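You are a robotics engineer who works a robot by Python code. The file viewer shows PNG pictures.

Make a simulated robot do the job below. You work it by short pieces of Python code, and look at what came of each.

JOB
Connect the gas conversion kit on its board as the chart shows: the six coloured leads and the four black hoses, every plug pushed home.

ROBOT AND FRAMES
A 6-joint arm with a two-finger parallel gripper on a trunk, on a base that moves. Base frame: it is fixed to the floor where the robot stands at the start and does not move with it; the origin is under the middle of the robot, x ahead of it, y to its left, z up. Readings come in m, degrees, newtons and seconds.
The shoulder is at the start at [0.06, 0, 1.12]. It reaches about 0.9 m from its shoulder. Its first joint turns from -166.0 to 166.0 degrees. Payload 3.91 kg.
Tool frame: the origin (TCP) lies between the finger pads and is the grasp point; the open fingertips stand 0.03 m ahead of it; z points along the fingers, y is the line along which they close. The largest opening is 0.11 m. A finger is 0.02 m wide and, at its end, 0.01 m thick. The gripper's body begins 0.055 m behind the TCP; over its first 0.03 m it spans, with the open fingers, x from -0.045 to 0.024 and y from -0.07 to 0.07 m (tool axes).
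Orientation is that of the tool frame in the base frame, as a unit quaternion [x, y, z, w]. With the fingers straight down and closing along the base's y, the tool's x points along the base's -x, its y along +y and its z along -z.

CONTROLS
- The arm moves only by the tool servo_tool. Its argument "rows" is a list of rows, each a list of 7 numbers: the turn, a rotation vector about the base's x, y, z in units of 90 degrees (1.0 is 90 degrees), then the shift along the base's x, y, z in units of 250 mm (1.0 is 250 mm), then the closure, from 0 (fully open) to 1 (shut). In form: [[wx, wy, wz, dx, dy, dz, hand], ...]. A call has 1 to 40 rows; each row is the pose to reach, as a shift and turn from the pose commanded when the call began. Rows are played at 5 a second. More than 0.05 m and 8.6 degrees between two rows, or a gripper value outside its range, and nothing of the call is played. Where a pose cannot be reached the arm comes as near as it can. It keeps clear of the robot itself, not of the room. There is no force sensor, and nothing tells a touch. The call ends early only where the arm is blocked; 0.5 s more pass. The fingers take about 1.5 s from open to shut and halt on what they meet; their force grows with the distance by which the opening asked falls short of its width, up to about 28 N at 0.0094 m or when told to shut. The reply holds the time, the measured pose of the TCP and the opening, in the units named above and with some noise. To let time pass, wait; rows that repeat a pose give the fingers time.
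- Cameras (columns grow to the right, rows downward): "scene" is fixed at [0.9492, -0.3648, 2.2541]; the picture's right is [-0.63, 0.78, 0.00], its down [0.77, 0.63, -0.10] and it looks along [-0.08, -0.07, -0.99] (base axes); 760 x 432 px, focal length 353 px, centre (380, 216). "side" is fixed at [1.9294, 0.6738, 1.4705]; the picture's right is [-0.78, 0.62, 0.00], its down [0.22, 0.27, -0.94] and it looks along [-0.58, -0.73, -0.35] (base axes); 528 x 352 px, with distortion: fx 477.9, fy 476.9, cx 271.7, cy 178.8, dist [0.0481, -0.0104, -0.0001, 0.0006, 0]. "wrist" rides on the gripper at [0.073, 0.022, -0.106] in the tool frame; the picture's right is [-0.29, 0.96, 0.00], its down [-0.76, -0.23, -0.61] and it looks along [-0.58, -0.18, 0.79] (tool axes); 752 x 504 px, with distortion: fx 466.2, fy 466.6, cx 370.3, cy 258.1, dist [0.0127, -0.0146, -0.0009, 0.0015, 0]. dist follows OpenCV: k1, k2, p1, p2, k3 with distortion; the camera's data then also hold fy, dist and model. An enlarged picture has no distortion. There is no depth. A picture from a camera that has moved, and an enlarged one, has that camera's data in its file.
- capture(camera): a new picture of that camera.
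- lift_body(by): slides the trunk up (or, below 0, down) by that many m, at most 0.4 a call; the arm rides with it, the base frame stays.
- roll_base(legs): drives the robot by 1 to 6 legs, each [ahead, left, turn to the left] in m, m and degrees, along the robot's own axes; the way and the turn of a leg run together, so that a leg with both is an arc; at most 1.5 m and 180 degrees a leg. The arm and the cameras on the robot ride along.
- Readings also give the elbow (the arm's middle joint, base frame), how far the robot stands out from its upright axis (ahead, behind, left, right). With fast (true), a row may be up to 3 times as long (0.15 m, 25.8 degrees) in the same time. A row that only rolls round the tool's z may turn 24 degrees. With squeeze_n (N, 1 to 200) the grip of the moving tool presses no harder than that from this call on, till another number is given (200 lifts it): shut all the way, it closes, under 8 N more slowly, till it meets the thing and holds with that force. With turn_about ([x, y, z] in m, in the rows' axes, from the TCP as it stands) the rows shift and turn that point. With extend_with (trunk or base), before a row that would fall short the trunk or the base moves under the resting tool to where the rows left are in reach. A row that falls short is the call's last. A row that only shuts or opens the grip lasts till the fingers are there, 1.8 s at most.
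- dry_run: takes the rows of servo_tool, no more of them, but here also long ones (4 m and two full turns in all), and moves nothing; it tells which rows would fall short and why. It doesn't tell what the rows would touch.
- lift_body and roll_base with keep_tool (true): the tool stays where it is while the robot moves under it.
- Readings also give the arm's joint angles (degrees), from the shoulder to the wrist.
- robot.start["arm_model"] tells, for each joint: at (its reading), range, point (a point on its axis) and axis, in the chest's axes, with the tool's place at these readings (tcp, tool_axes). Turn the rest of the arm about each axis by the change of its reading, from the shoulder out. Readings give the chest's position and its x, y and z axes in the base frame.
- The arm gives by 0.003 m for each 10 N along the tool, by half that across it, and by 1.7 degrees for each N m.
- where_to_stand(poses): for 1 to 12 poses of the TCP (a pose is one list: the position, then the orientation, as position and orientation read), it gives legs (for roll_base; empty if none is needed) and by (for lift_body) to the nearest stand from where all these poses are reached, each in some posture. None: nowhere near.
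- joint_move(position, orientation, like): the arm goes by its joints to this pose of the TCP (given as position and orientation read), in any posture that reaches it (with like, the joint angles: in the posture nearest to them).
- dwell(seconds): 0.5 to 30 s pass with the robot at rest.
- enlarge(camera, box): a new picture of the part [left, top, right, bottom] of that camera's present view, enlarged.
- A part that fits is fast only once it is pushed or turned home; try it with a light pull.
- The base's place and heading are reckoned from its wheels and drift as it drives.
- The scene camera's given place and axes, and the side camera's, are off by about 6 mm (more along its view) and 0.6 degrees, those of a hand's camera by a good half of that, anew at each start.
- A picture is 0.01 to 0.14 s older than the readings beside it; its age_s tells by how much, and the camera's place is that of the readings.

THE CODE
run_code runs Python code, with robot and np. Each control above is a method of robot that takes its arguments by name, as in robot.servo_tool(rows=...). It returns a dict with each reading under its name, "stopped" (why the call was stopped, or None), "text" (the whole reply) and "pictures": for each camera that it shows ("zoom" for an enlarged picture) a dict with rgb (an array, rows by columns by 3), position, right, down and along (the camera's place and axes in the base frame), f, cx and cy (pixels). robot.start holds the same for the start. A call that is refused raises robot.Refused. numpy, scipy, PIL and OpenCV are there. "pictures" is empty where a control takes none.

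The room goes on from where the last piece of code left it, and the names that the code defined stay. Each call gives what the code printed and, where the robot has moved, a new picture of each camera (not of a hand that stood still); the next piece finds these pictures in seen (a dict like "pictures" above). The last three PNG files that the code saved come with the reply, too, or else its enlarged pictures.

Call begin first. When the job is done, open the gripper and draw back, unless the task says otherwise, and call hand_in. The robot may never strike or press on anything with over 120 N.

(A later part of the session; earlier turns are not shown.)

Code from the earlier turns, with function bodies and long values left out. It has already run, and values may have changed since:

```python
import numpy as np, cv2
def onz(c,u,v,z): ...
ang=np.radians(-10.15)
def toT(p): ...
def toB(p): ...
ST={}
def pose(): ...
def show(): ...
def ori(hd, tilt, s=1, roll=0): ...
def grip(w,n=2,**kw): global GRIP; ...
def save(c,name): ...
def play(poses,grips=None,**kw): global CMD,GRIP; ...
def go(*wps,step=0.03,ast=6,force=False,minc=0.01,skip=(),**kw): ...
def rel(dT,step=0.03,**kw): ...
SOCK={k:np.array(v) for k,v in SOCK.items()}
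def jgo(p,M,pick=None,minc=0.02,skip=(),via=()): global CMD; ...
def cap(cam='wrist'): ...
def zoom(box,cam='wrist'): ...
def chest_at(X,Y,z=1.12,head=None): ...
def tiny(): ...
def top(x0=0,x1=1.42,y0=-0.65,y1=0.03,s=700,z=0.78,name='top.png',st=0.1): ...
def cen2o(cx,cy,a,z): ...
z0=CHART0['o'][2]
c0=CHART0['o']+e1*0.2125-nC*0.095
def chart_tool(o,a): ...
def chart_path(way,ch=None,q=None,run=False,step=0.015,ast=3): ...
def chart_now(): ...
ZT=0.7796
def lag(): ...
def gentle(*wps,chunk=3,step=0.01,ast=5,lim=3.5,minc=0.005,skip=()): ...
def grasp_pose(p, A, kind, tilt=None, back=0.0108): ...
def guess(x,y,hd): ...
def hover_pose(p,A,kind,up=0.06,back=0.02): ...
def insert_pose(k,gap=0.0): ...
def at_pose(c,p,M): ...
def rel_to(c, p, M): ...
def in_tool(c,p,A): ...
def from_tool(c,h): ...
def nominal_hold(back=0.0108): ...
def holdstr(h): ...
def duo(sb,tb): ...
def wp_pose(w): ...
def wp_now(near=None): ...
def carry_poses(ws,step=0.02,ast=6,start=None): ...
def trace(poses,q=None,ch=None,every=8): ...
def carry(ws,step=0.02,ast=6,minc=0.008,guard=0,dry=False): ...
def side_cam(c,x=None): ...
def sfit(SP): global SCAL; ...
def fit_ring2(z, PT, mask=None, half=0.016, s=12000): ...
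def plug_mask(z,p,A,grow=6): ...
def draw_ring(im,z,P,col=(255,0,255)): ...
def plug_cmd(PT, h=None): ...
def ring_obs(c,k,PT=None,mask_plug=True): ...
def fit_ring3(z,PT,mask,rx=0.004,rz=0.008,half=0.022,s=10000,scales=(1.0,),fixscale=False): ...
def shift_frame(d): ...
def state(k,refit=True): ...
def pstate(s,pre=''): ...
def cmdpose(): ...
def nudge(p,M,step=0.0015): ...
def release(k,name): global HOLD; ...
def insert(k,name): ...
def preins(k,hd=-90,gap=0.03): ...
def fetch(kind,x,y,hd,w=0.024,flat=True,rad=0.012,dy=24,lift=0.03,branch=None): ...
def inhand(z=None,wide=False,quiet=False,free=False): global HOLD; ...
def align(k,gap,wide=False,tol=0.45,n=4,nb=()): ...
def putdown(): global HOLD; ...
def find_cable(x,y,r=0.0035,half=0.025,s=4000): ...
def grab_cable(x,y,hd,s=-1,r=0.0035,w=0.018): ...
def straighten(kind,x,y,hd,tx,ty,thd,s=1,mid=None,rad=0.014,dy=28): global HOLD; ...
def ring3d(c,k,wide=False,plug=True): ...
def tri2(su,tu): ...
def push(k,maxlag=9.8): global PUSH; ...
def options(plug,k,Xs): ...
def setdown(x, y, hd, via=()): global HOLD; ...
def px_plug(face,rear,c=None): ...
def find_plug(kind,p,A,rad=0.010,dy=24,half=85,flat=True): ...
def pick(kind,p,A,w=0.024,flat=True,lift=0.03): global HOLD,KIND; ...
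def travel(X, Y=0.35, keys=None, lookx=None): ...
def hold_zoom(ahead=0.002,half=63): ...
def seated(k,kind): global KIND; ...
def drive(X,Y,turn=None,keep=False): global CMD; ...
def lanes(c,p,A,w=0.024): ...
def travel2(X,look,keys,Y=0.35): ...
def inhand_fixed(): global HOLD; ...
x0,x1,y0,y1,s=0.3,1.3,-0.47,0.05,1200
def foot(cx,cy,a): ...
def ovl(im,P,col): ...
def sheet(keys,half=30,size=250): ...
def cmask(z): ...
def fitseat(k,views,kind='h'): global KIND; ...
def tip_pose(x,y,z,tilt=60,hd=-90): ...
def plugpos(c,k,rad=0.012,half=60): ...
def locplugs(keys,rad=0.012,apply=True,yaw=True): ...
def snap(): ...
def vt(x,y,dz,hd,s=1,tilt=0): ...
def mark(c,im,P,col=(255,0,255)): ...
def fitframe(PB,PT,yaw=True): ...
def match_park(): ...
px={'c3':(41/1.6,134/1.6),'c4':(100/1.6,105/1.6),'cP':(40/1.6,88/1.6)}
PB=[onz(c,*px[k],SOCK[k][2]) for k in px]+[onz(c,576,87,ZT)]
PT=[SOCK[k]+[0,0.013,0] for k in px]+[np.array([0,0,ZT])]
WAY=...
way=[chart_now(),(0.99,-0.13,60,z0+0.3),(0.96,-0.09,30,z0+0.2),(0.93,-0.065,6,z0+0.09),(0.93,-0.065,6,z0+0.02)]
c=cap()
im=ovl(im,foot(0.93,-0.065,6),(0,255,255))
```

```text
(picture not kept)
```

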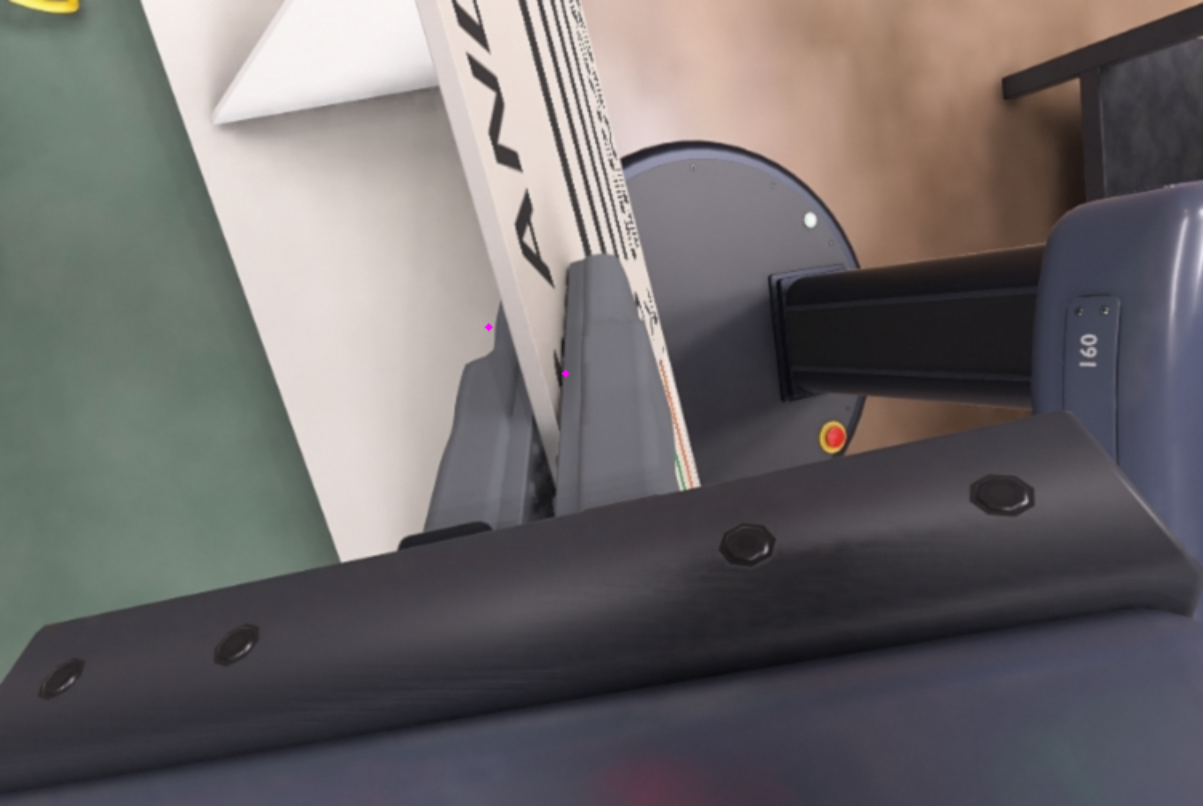

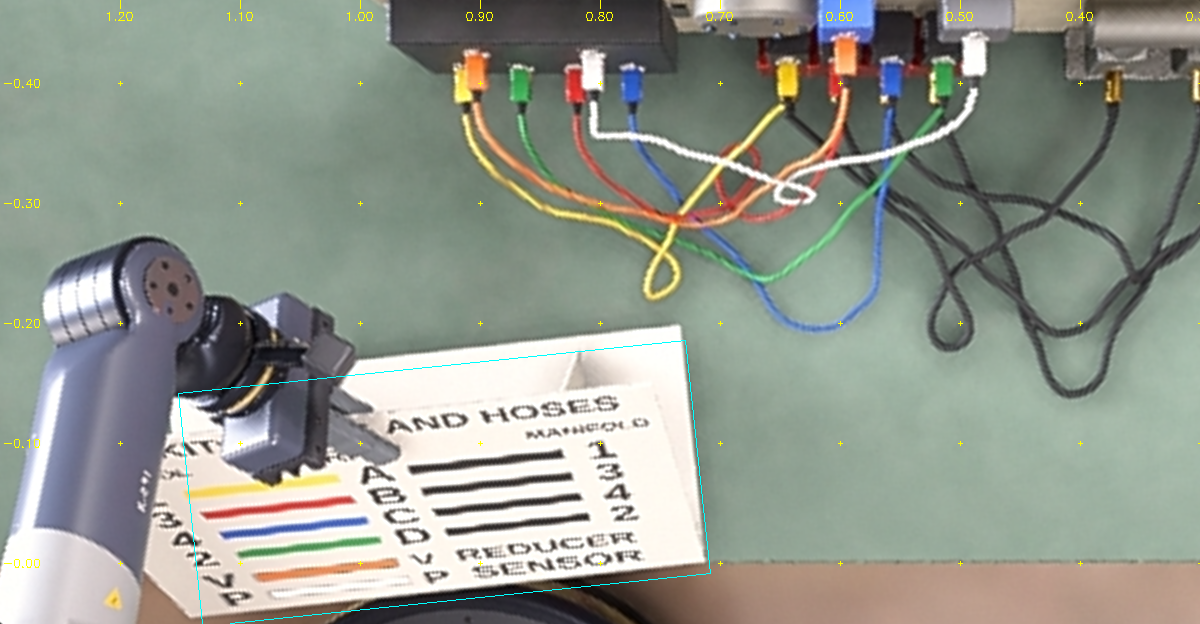

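```python
tiny()
def cpose(cx,cy,a,z): return chart_tool(cen2o(cx,cy,a,z),a)
ref=None
for dz in (0.010,0.005,0.003,0.001,0,-0.001,-0.002,-0.003,-0.004):
    nudge(*cpose(0.93,-0.065,6,z0+dz),0.004)
    g=cv2.cvtColor(zoom([90,30,230,124],'wrist')['rgb'],cv2.COLOR_RGB2GRAY)
    if ref is None: ref=g
    q,st,er=cv2.calcOpticalFlowPyrLK(ref,g,np.float32([[[242,247]]]),None,winSize=(61,61),maxLevel=2)
    e,a=lag();print(dz,e.round(1),round(a,2),'gusset',(q[0,0]-[242,247]).round(1),'z',round(pose()[0][2],4))
    if e[2]>1.8: break
save(ref,'a.png') if False else None
```

```text
0.01 [-1.5  0.5 -0.8] 0.32 gusset [0. 0.] z 1.0356
0.005 [-1.8  0.7 -1. ] 0.26 gusset [ 0. -0.] z 1.0304
0.003 [-1.2  0.3  0.8] 0.26 gusset [-0.5  0.1] z 1.0302
0.001 [-0.6 -0.4  0.1] 0.26 gusset [ 0.4 -0.1] z 1.0275
0 [-0.6 -0.   0.6] 0.26 gusset [ 0.1 -0.1] z 1.027
-0.001 [-0.2  0.7 -0.5] 0.25 gusset [-0.5  0.4] z 1.0249
-0.002 [-0.7  0.5 -0. ] 0.14 gusset [-0.1  0.6] z 1.0244
-0.003 [-1.5 -0.8  0.2] 0.34 gusset [-0.   1.3] z 1.0236
-0.004 [-1.2 -0.7  1.1] 0.34 gusset [-0.1  1.4] z 1.0235
at 1816 s; pictures: scene, wrist, side, t.png
```

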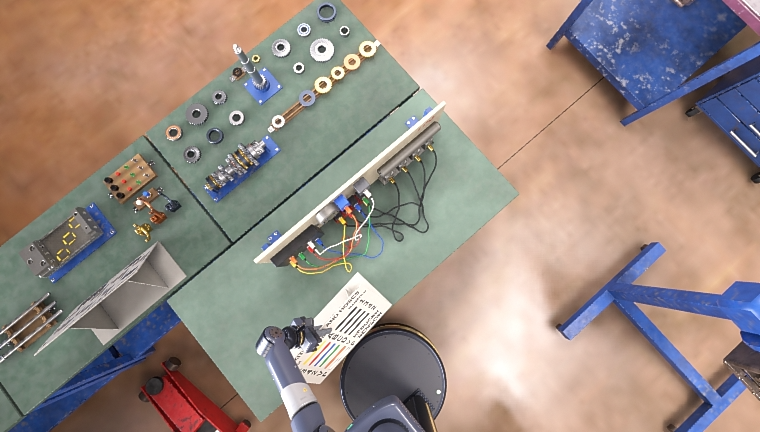

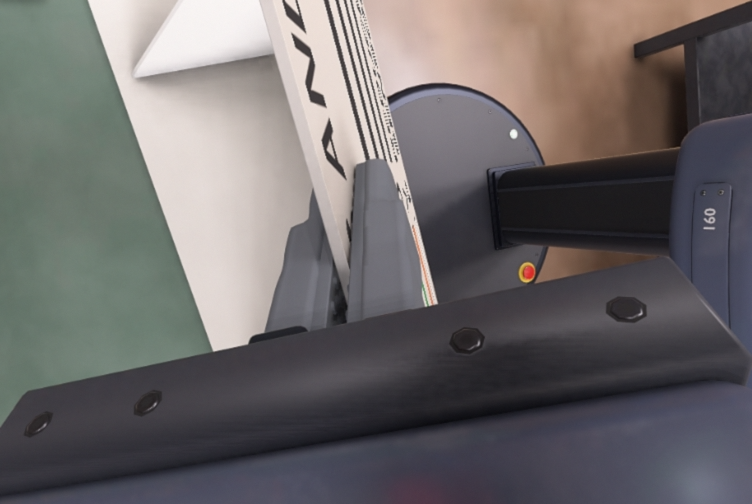

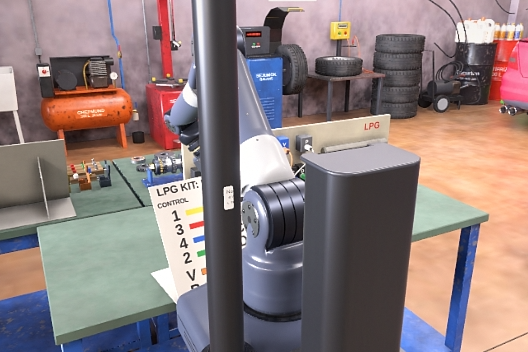

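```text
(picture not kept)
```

```python
tiny()
zs=z0-0.0007
nudge(*cpose(0.93,-0.065,6,zs),0.002)
def slide(a,b):
    a=np.array(a);b=np.array(b);n=int(np.ceil(np.linalg.norm((b-a)[:2])/0.005))
    ps=[cpose(*(a+(b-a)*k/n),zs) for k in range(1,n+1)]
    for i in range(0,n,3):
        r=play(ps[i:i+3]);e,an=lag()
        if r.get('stopped') or np.linalg.norm(e)>4 or an>0.9: print('felt',e,an);return False
    print(lag());return True
slide((0.93,-0.065,6),(0.895,-0.135,9))
im=top(x0,x1,y0,y1,s,name=None)
save(im,'b.png');save(zoom([290,190,410,290],'scene')['rgb'],'a.png')
```

```text
(array([ 0.3018,  1.3358, -0.6143]), np.float64(0.3505725671610546))
at 1823 s; pictures: scene, wrist, side, t.png, b.png, a.png
```

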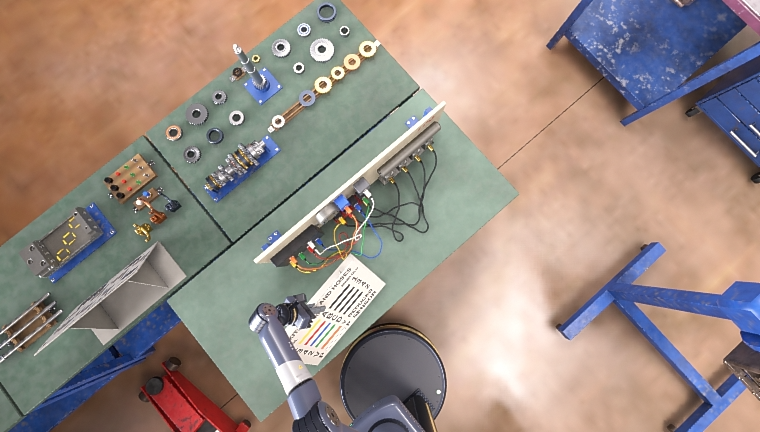

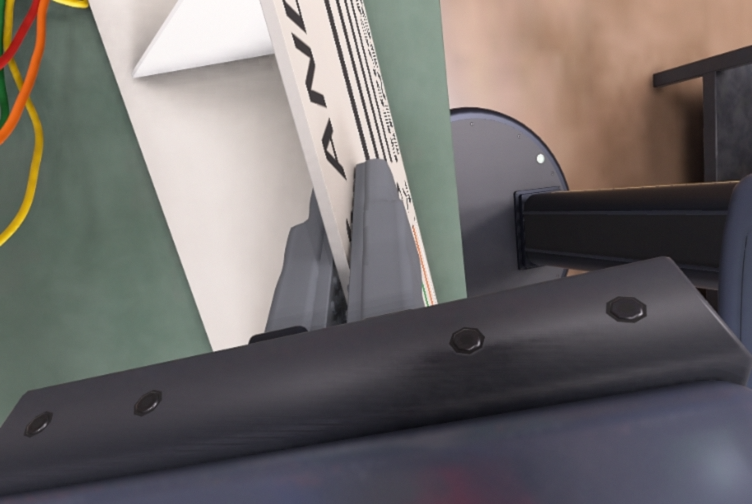

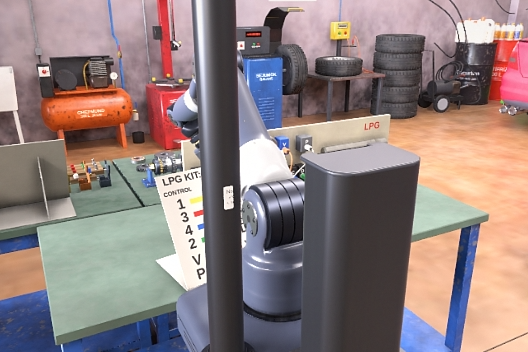

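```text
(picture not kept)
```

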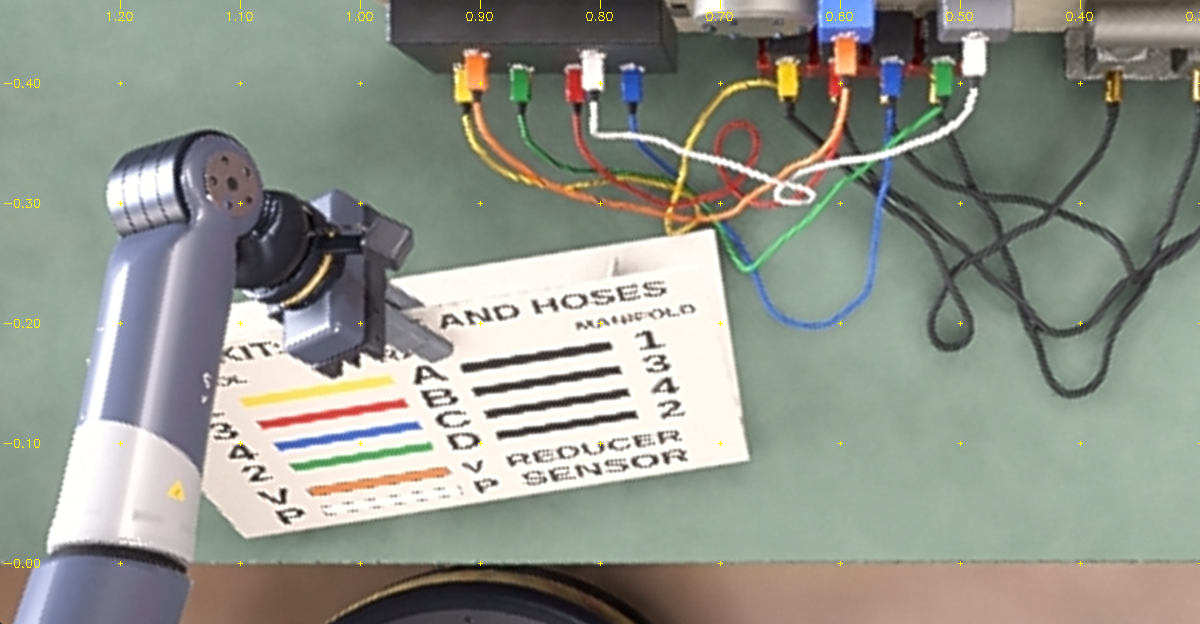

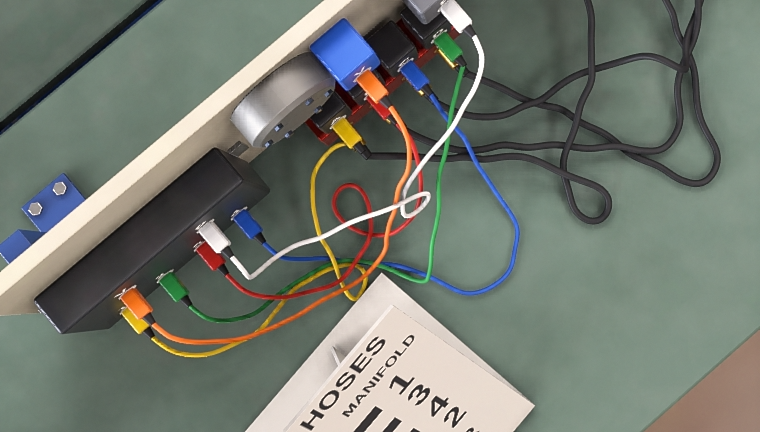

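```python
tiny()
slide((0.895,-0.135,9),(0.875,-0.165,11.5))
ia=zoom([290,190,410,290],'scene')['rgb']
slide((0.875,-0.165,11.5),(0.862,-0.182,13.5))
im=top(x0,x1,y0,y1,s,name=None)
im=ovl(im,foot(c0[0]+0.005,c0[1]-0.009,19.85),(255,0,255))
save(im,'b.png');save(np.hstack([ia,zoom([290,190,410,290],'scene')['rgb']]),'a.png')
```

```text
(array([-1.8425,  0.9727,  0.7857]), np.float64(0.17263380147000965))
felt [-2.7628  2.7894  0.9857] 0.35111598626976676
at 1826 s; pictures: scene, wrist, side, t.png, b.png, a.png
```

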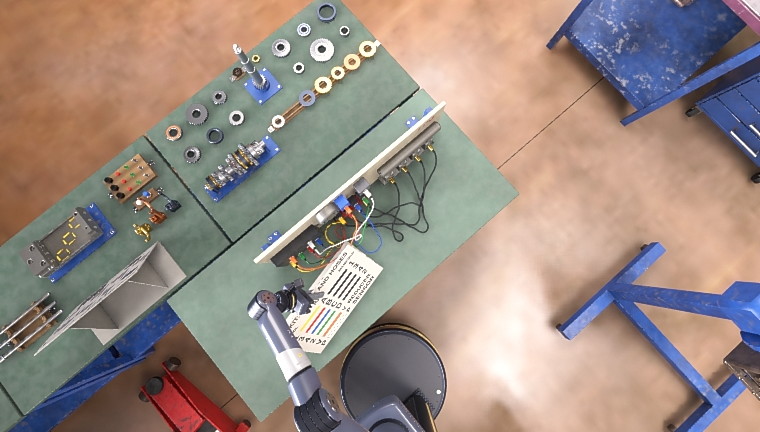

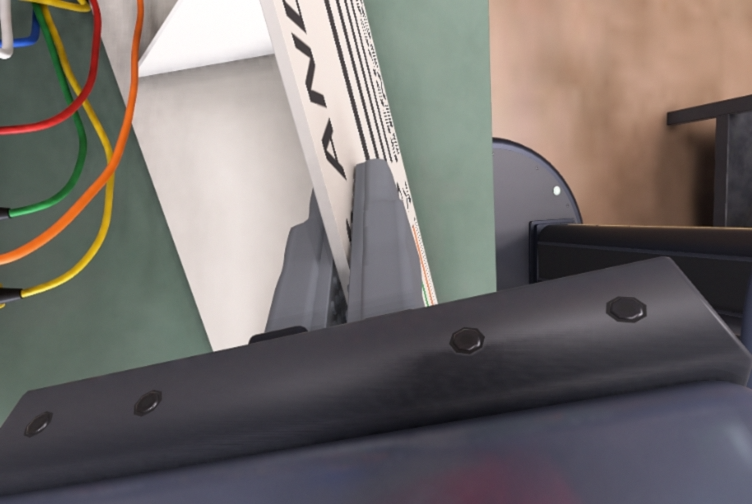

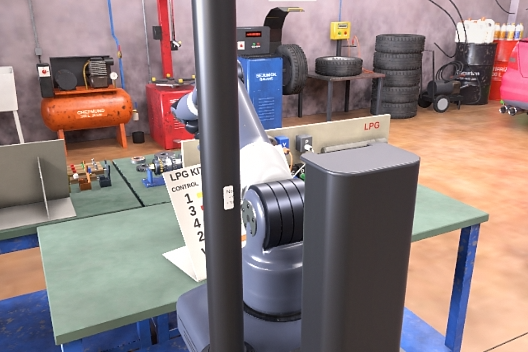

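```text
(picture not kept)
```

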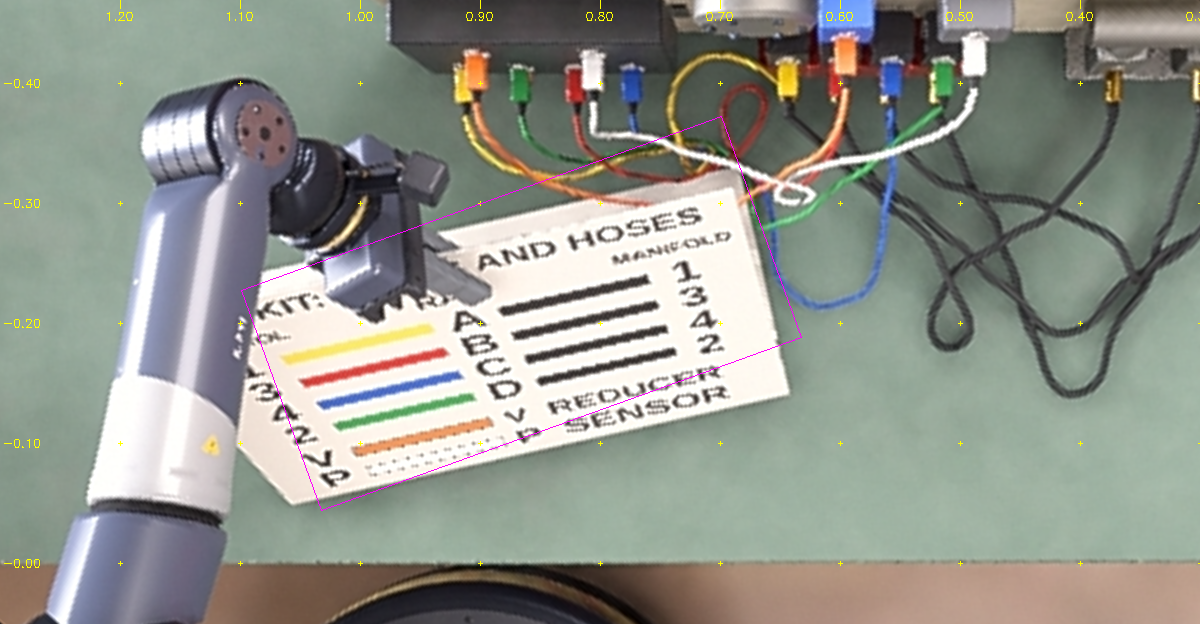

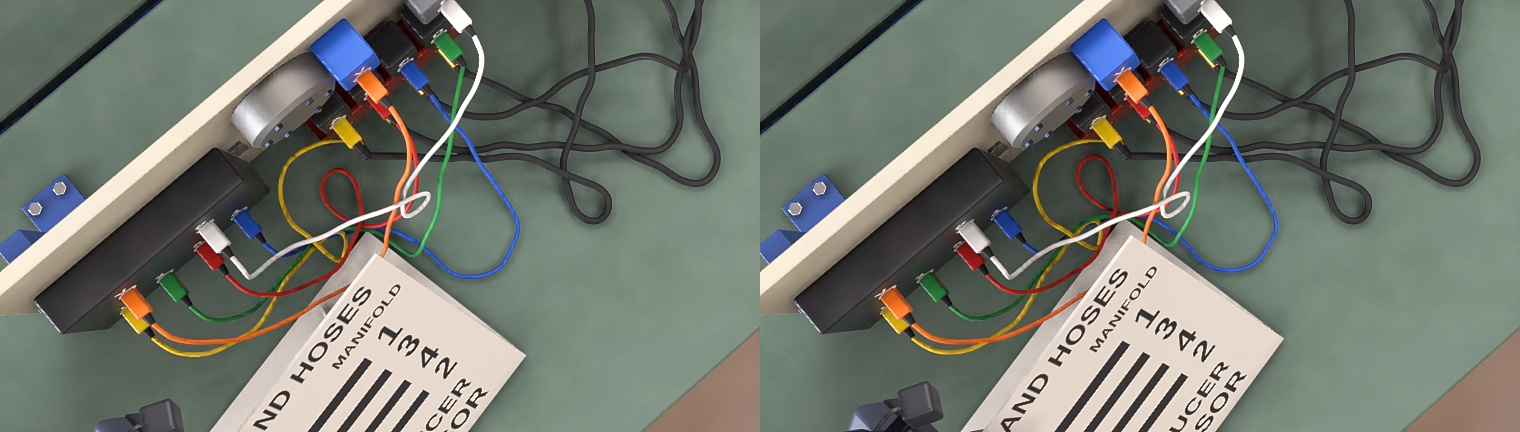

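```python
tiny()
w=chart_now();print(w,lag())
for k in (1,2,3,4):
    a=np.array(w[:3])+(np.array([0.860,-0.187,14.5])-np.array(w[:3]))*k/4
    nudge(*cpose(*a,zs),0.004);print(a.round(3),lag())
im=top(x0,x1,y0,y1,s,name=None)
im=ovl(im,foot(c0[0]+0.005,c0[1]-0.009,19.85),(255,0,255))
save(im,'b.png');save(zoom([310,200,390,270],'scene')['rgb'],'a.png')
```

```text
(np.float64(0.8671992554944923), np.float64(-0.1752000277632005), np.float64(12.700805175485483), np.float64(0.7733080919309767)) (array([-2.7628,  2.7894,  0.9857]), np.float64(0.35111598626976676))
[ 0.865 -0.178 13.151] (array([-0.2223,  1.4663,  0.1857]), np.float64(0.368893026027597))
[ 0.864 -0.181 13.6  ] (array([-0.1918,  0.9641, -0.0143]), np.float64(0.31804643915574077))
[ 0.862 -0.184 14.05 ] (array([ 0.0352,  2.0274, -0.2143]), np.float64(0.1726561225094836))
[ 0.86  -0.187 14.5  ] (array([-0.8556,  2.0483, -0.5143]), np.float64(0.2624624341950662))
at 1829 s; pictures: scene, wrist, side, t.png, b.png, a.png
```

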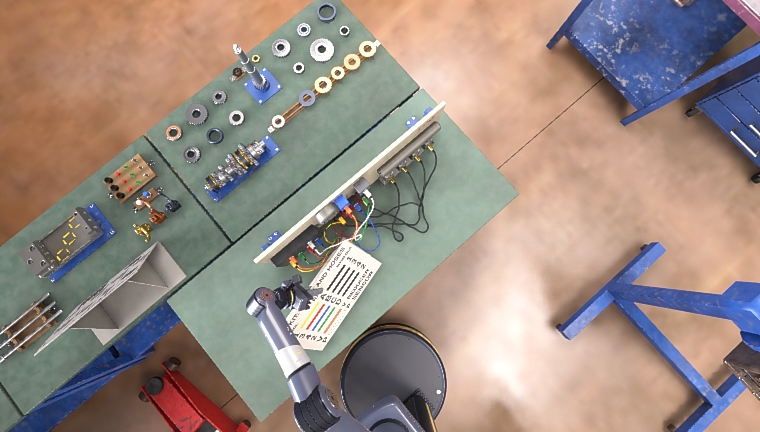

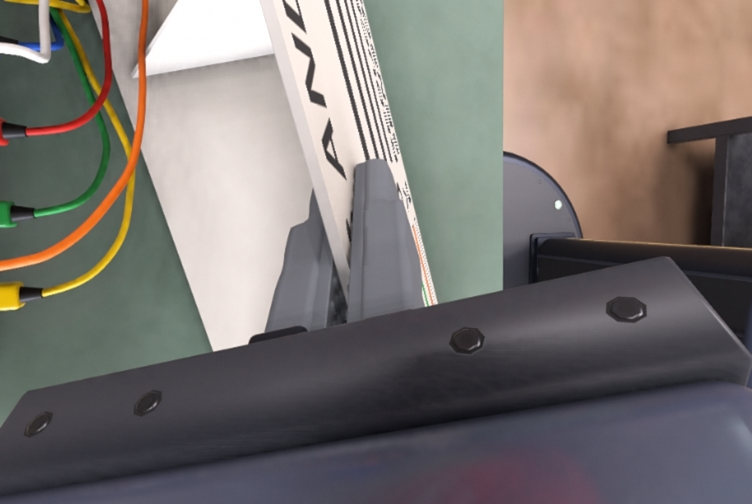

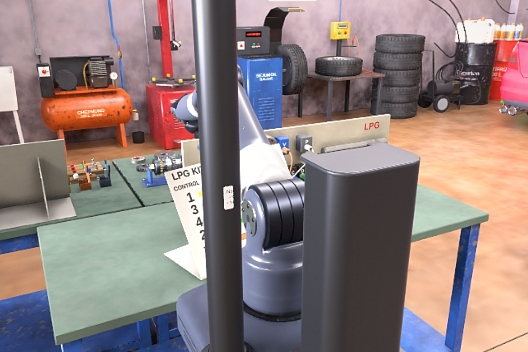

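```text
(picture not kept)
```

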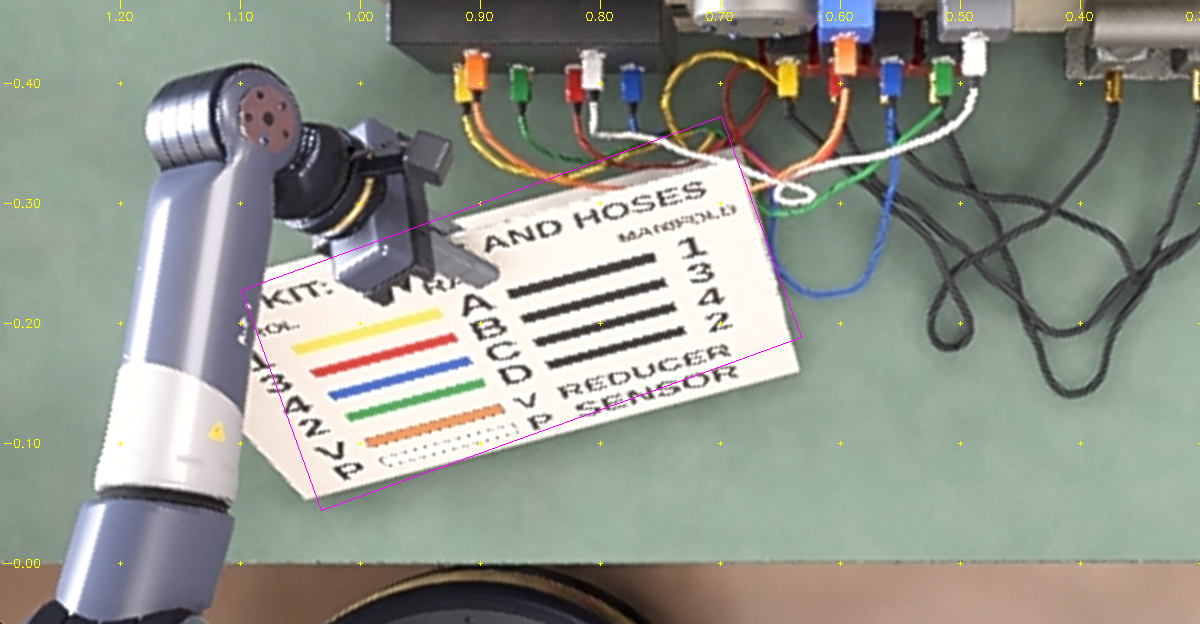

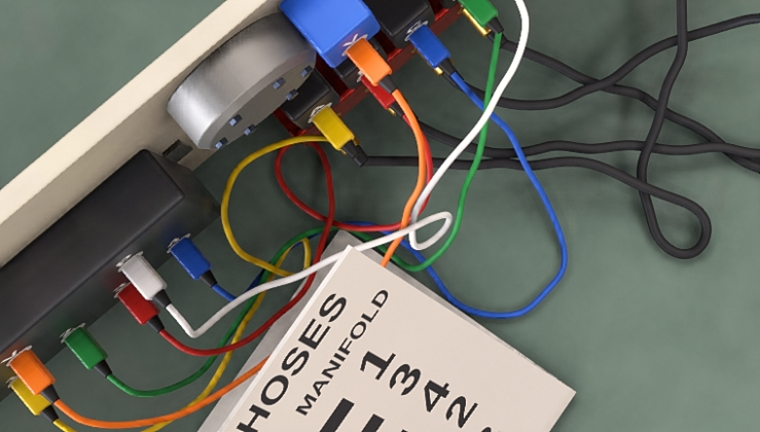

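```python
tiny()
nudge(*cpose(0.860,-0.187,14.5,z0-0.0028),0.002);print(lag())
wa=cap()
grip(0.03)
wb=cap()
CHART={'o':cen2o(0.860,-0.187,14.5,z0),'a':14.5}
p,M=cmdpose();gentle((p-M[:,2]*0.085,M),chunk=3,step=0.012,skip=('chart',))
save(np.hstack([wa['rgb'],wb['rgb']]),'a.png')
rel([0,0.0,0.08],minc=0.01);show()
```

```text
(array([-2.8364,  2.2642,  1.0857]), np.float64(0.2787970188272085))
PATH BAD margin -6.3 err 0.0000 jump 7.3 [  -1.0478   69.4014    6.0995  -37.5685  121.2818 -126.3614] (0.0455, 'chart', 'finger')
Traceback (most recent call last):
  File "code178", line 9, in <module>
    rel([0,0.0,0.08],minc=0.01);show()
    ~~~^^^^^^^^^^^^^^^^^^^^^^^^
  File "code18", line 75, in rel
    p,M=cmdpose();return go((p+RT@np.array(dT,float),M),step=step,**kw)
                         ~~^^^^^^^^^^^^^^^^^^^^^^^^^^^^^^^^^^^^^^^^^^^^
  File "code18", line 69, in go
    if not ok and not force: raise RuntimeError('path bad')
                             ^^^^^^^^^^^^^^^^^^^^^^^^^^^^^^
RuntimeError: path bad
at 1833 s; pictures: scene, wrist, side, t.png, a.png
```

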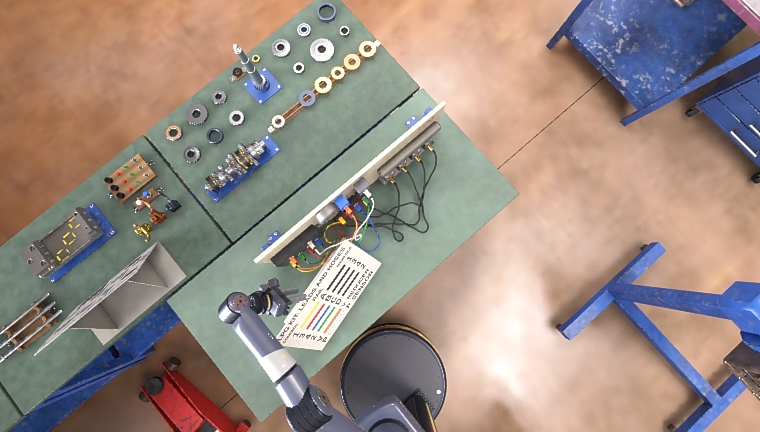

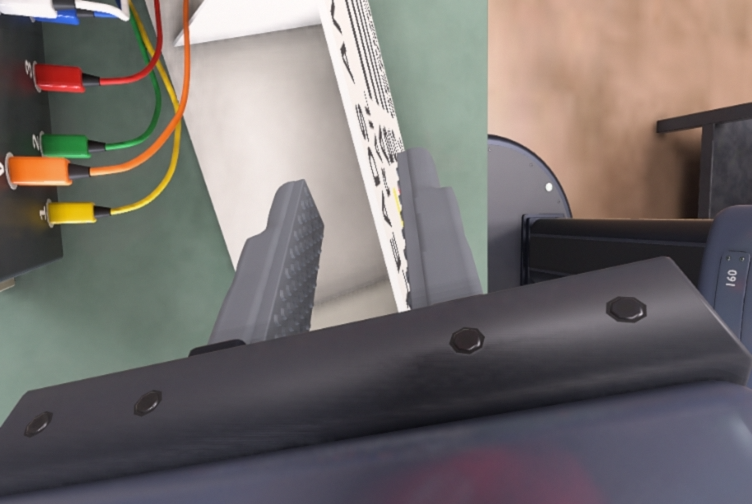

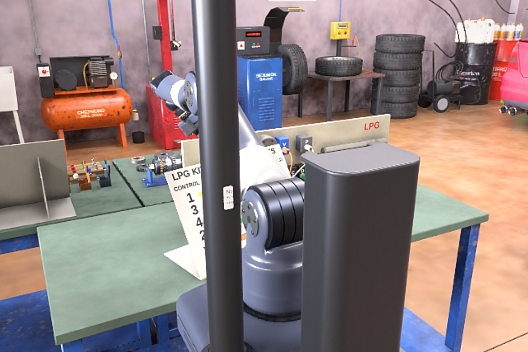

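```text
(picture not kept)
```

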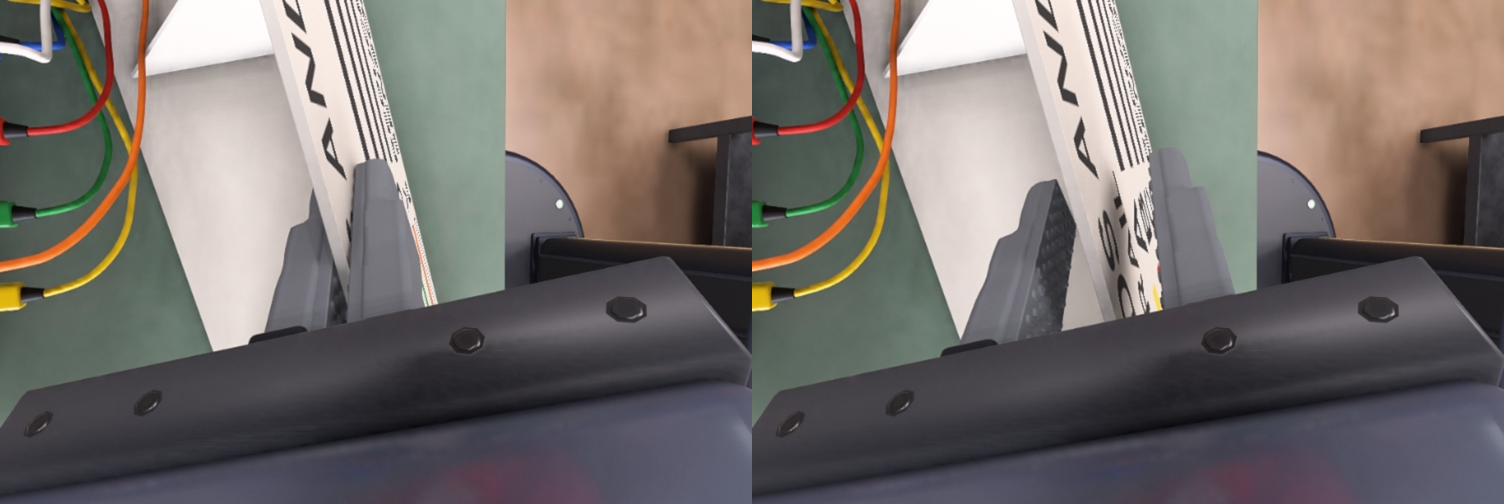

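```python
tiny()
go((toB([0.91,-0.25,1.20]),ori(200,0,1)),step=0.02,minc=0.02)
grip(0.11)
jgo(toB([0.80,-0.27,1.20]),ori(-90,5,-1),pick=lambda q:q[4]>0,minc=0.03)
show()
c=cap();im=c['rgb'].copy();mark(c,im,[SOCK[k]+[0,0.013,0] for k in SOCK]);save(cv2.resize(im[::-1,::-1],None,fx=1.6,fy=1.6),'a.png')
```

```text
T [ 0.7987 -0.2684  1.2008] z [ 0.0025 -0.085  -0.9964] x [ 0.0057  0.9964 -0.085 ] w 0.11 q [19.4, 55.5, 0.0, 20.1, 1.8, 99.8, -19.7] trunk [-0.56, 0.03]
at 1840 s; pictures: scene, wrist, side, t.png, a.png
```

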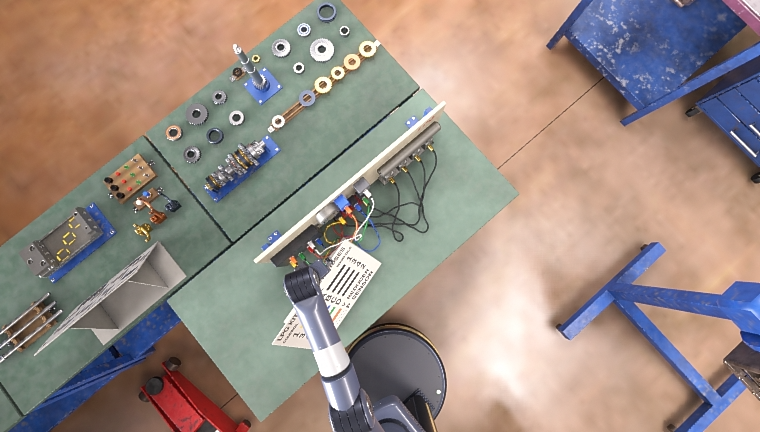

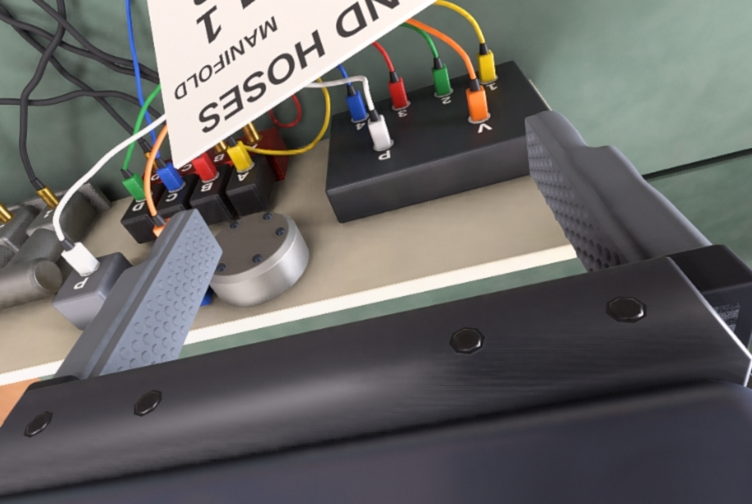

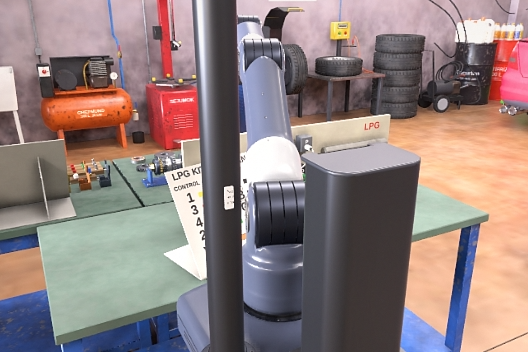

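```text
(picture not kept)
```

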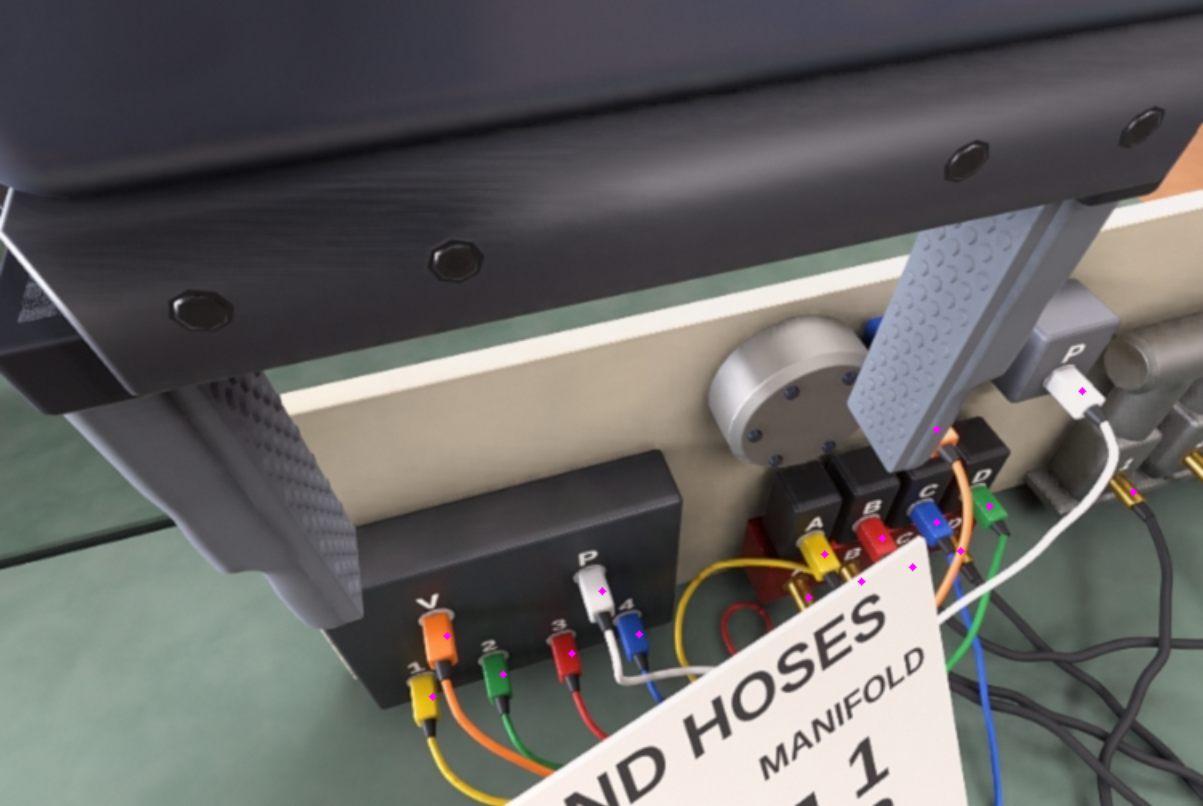

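```python
tiny()
locplugs(['c1','c2','c3','eA'],yaw=False)
a=sheet(['c1','c2','c3','c4','cV','cP'],half=36,size=240)
go((toB([0.85,-0.10,1.26]),ori(-90,10,-1)),(toB([1.0,-0.03,1.28]),ori(-90,10,-1)),minc=0.03)
drive(0.50,0.38)
jgo(toB([0.50,-0.25,1.13]),ori(-90,17,-1),pick=lambda q:q[4]>0,minc=0.04)
locplugs(['eB','eC','eD','V'],yaw=False,rad=0.016)
b=sheet(['eA','eB','eC','eD','V','P'],half=40,size=240)
h=sheet(['hA','hB','hC','hD'],half=34,size=240)
go((toB([0.26,-0.26,1.05]),ori(-90,12,-1)),minc=0.03)
m=sheet(['m1','m2','m3','m4'],half=36,size=240)
z=np.zeros((240,480,3),np.uint8)
save(np.vstack([a,b,np.hstack([h,z]),np.hstack([m,z])]),'a.png')
```

```text
c1 [4.  1.3 0. ] 0.87
c2 [ 4.1 -0.3  0. ] 0.57
c3 [ 4.   1.1 -0. ] 0.85
eA [3.8 0.3 0. ] 0.93
robot at T [0.4876 0.3782] -91.1
eB [-5.4 -1.7  0. ] 0.95
eC [-5.4 -2.   0. ] 0.85
eD [-5.5 -2.2  0. ] 0.84
V [-5.7 -1.8 -0. ] 1.00
at 1852 s; pictures: scene, wrist, side, t.png, a.png
```

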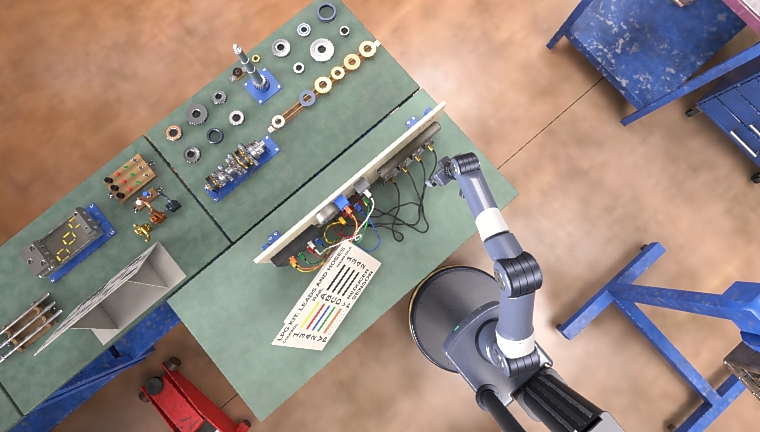

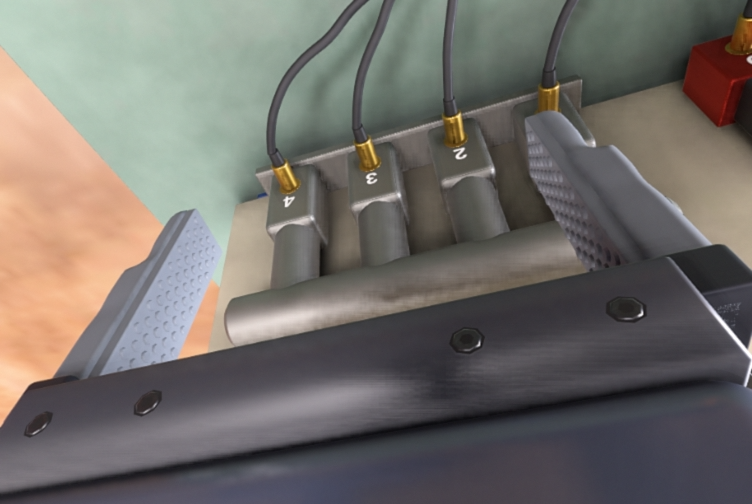

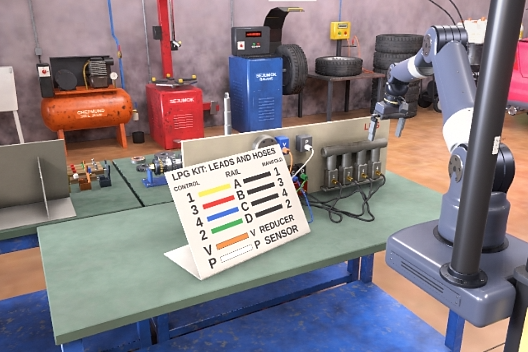

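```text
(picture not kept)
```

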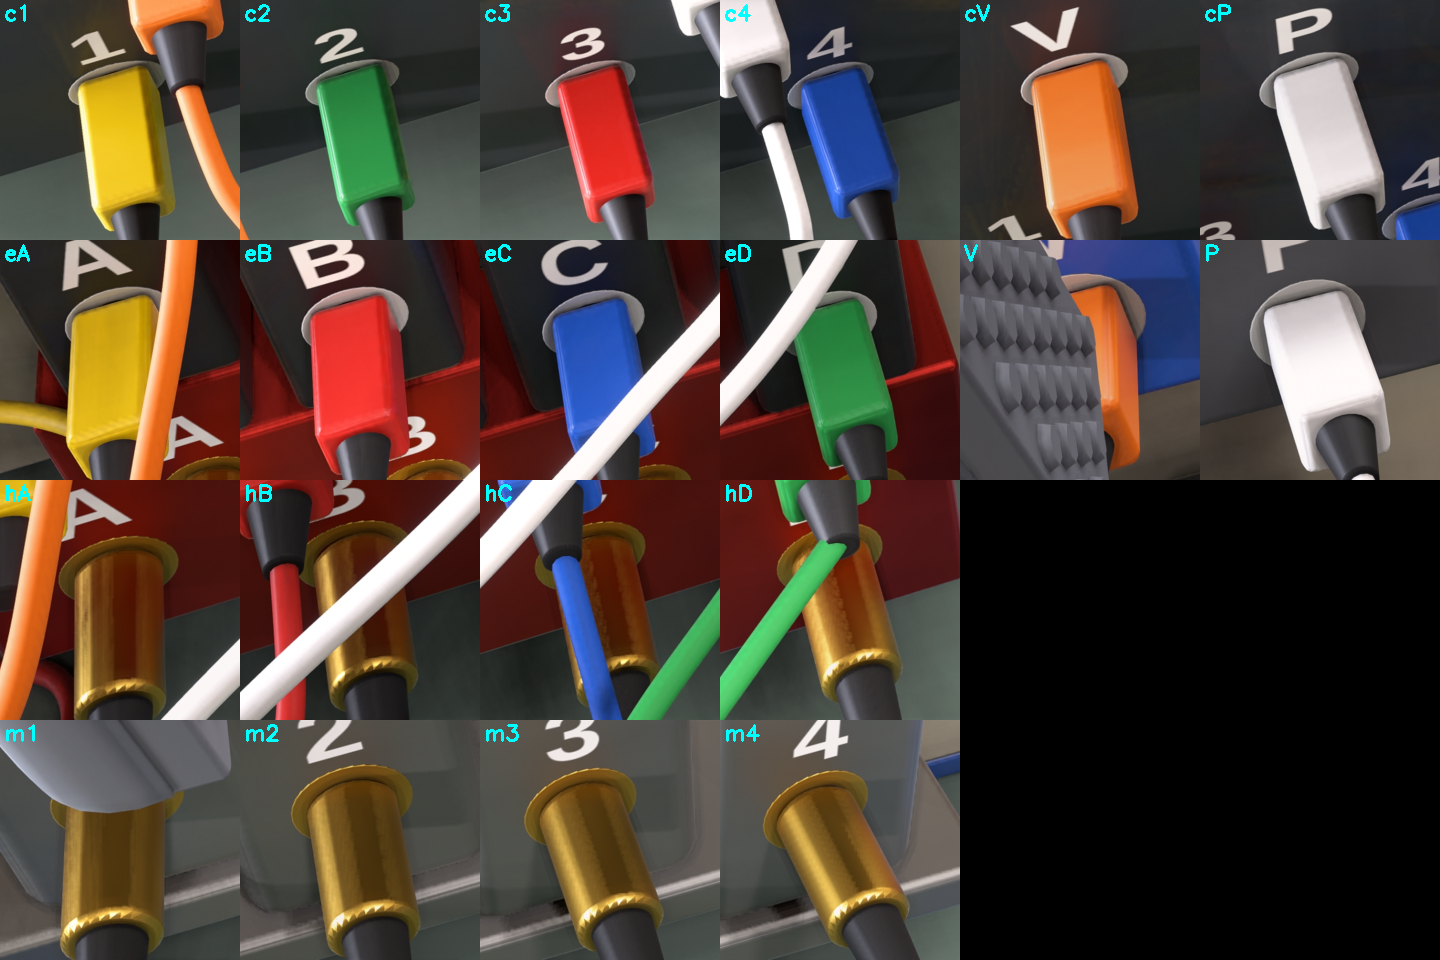

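```python
tiny()
go((toB([0.34,-0.25,1.06]),ori(-90,12,-1)),minc=0.03)
m=sheet(['m1'],half=36,size=432)
go((toB([0.40,-0.10,1.15]),ori(-90,10,-1)),(toB([0.49,-0.02,1.25]),ori(-90,10,-1)),minc=0.03)
drive(0.50,0.52)
robot.dwell(seconds=3)
hz=zoom([335,135,455,255],'scene')['rgb']
save(np.hstack([m,hz]),'a.png')
now=cap('scene')['rgb'];st=robot.start['pictures']['scene']['rgb']
g=lambda a:cv2.cvtColor(a,cv2.COLOR_RGB2GRAY)
save(cv2.resize(np.dstack([g(st),g(now),g(now)]),None,fx=2,fy=2),'b.png')
im=top(x0,x1,y0,y1,s,name=None)
im=ovl(im,foot(c0[0]+0.005,c0[1]-0.009,19.85),(255,0,255));save(im,'c.png');show()
```

```text
robot at T [0.5022 0.5229] -90.9
T [0.4977 0.1193 1.2496] z [ 0.0048 -0.1737 -0.9848] x [-0.0034  0.9848 -0.1737] w 0.11 q [-0.6, 0.3, 0.0, 90.2, 0.3, 79.6, -0.5] trunk [-0.56, 0.03]
at 1862 s; pictures: scene, wrist, side, a.png, b.png, c.png
```

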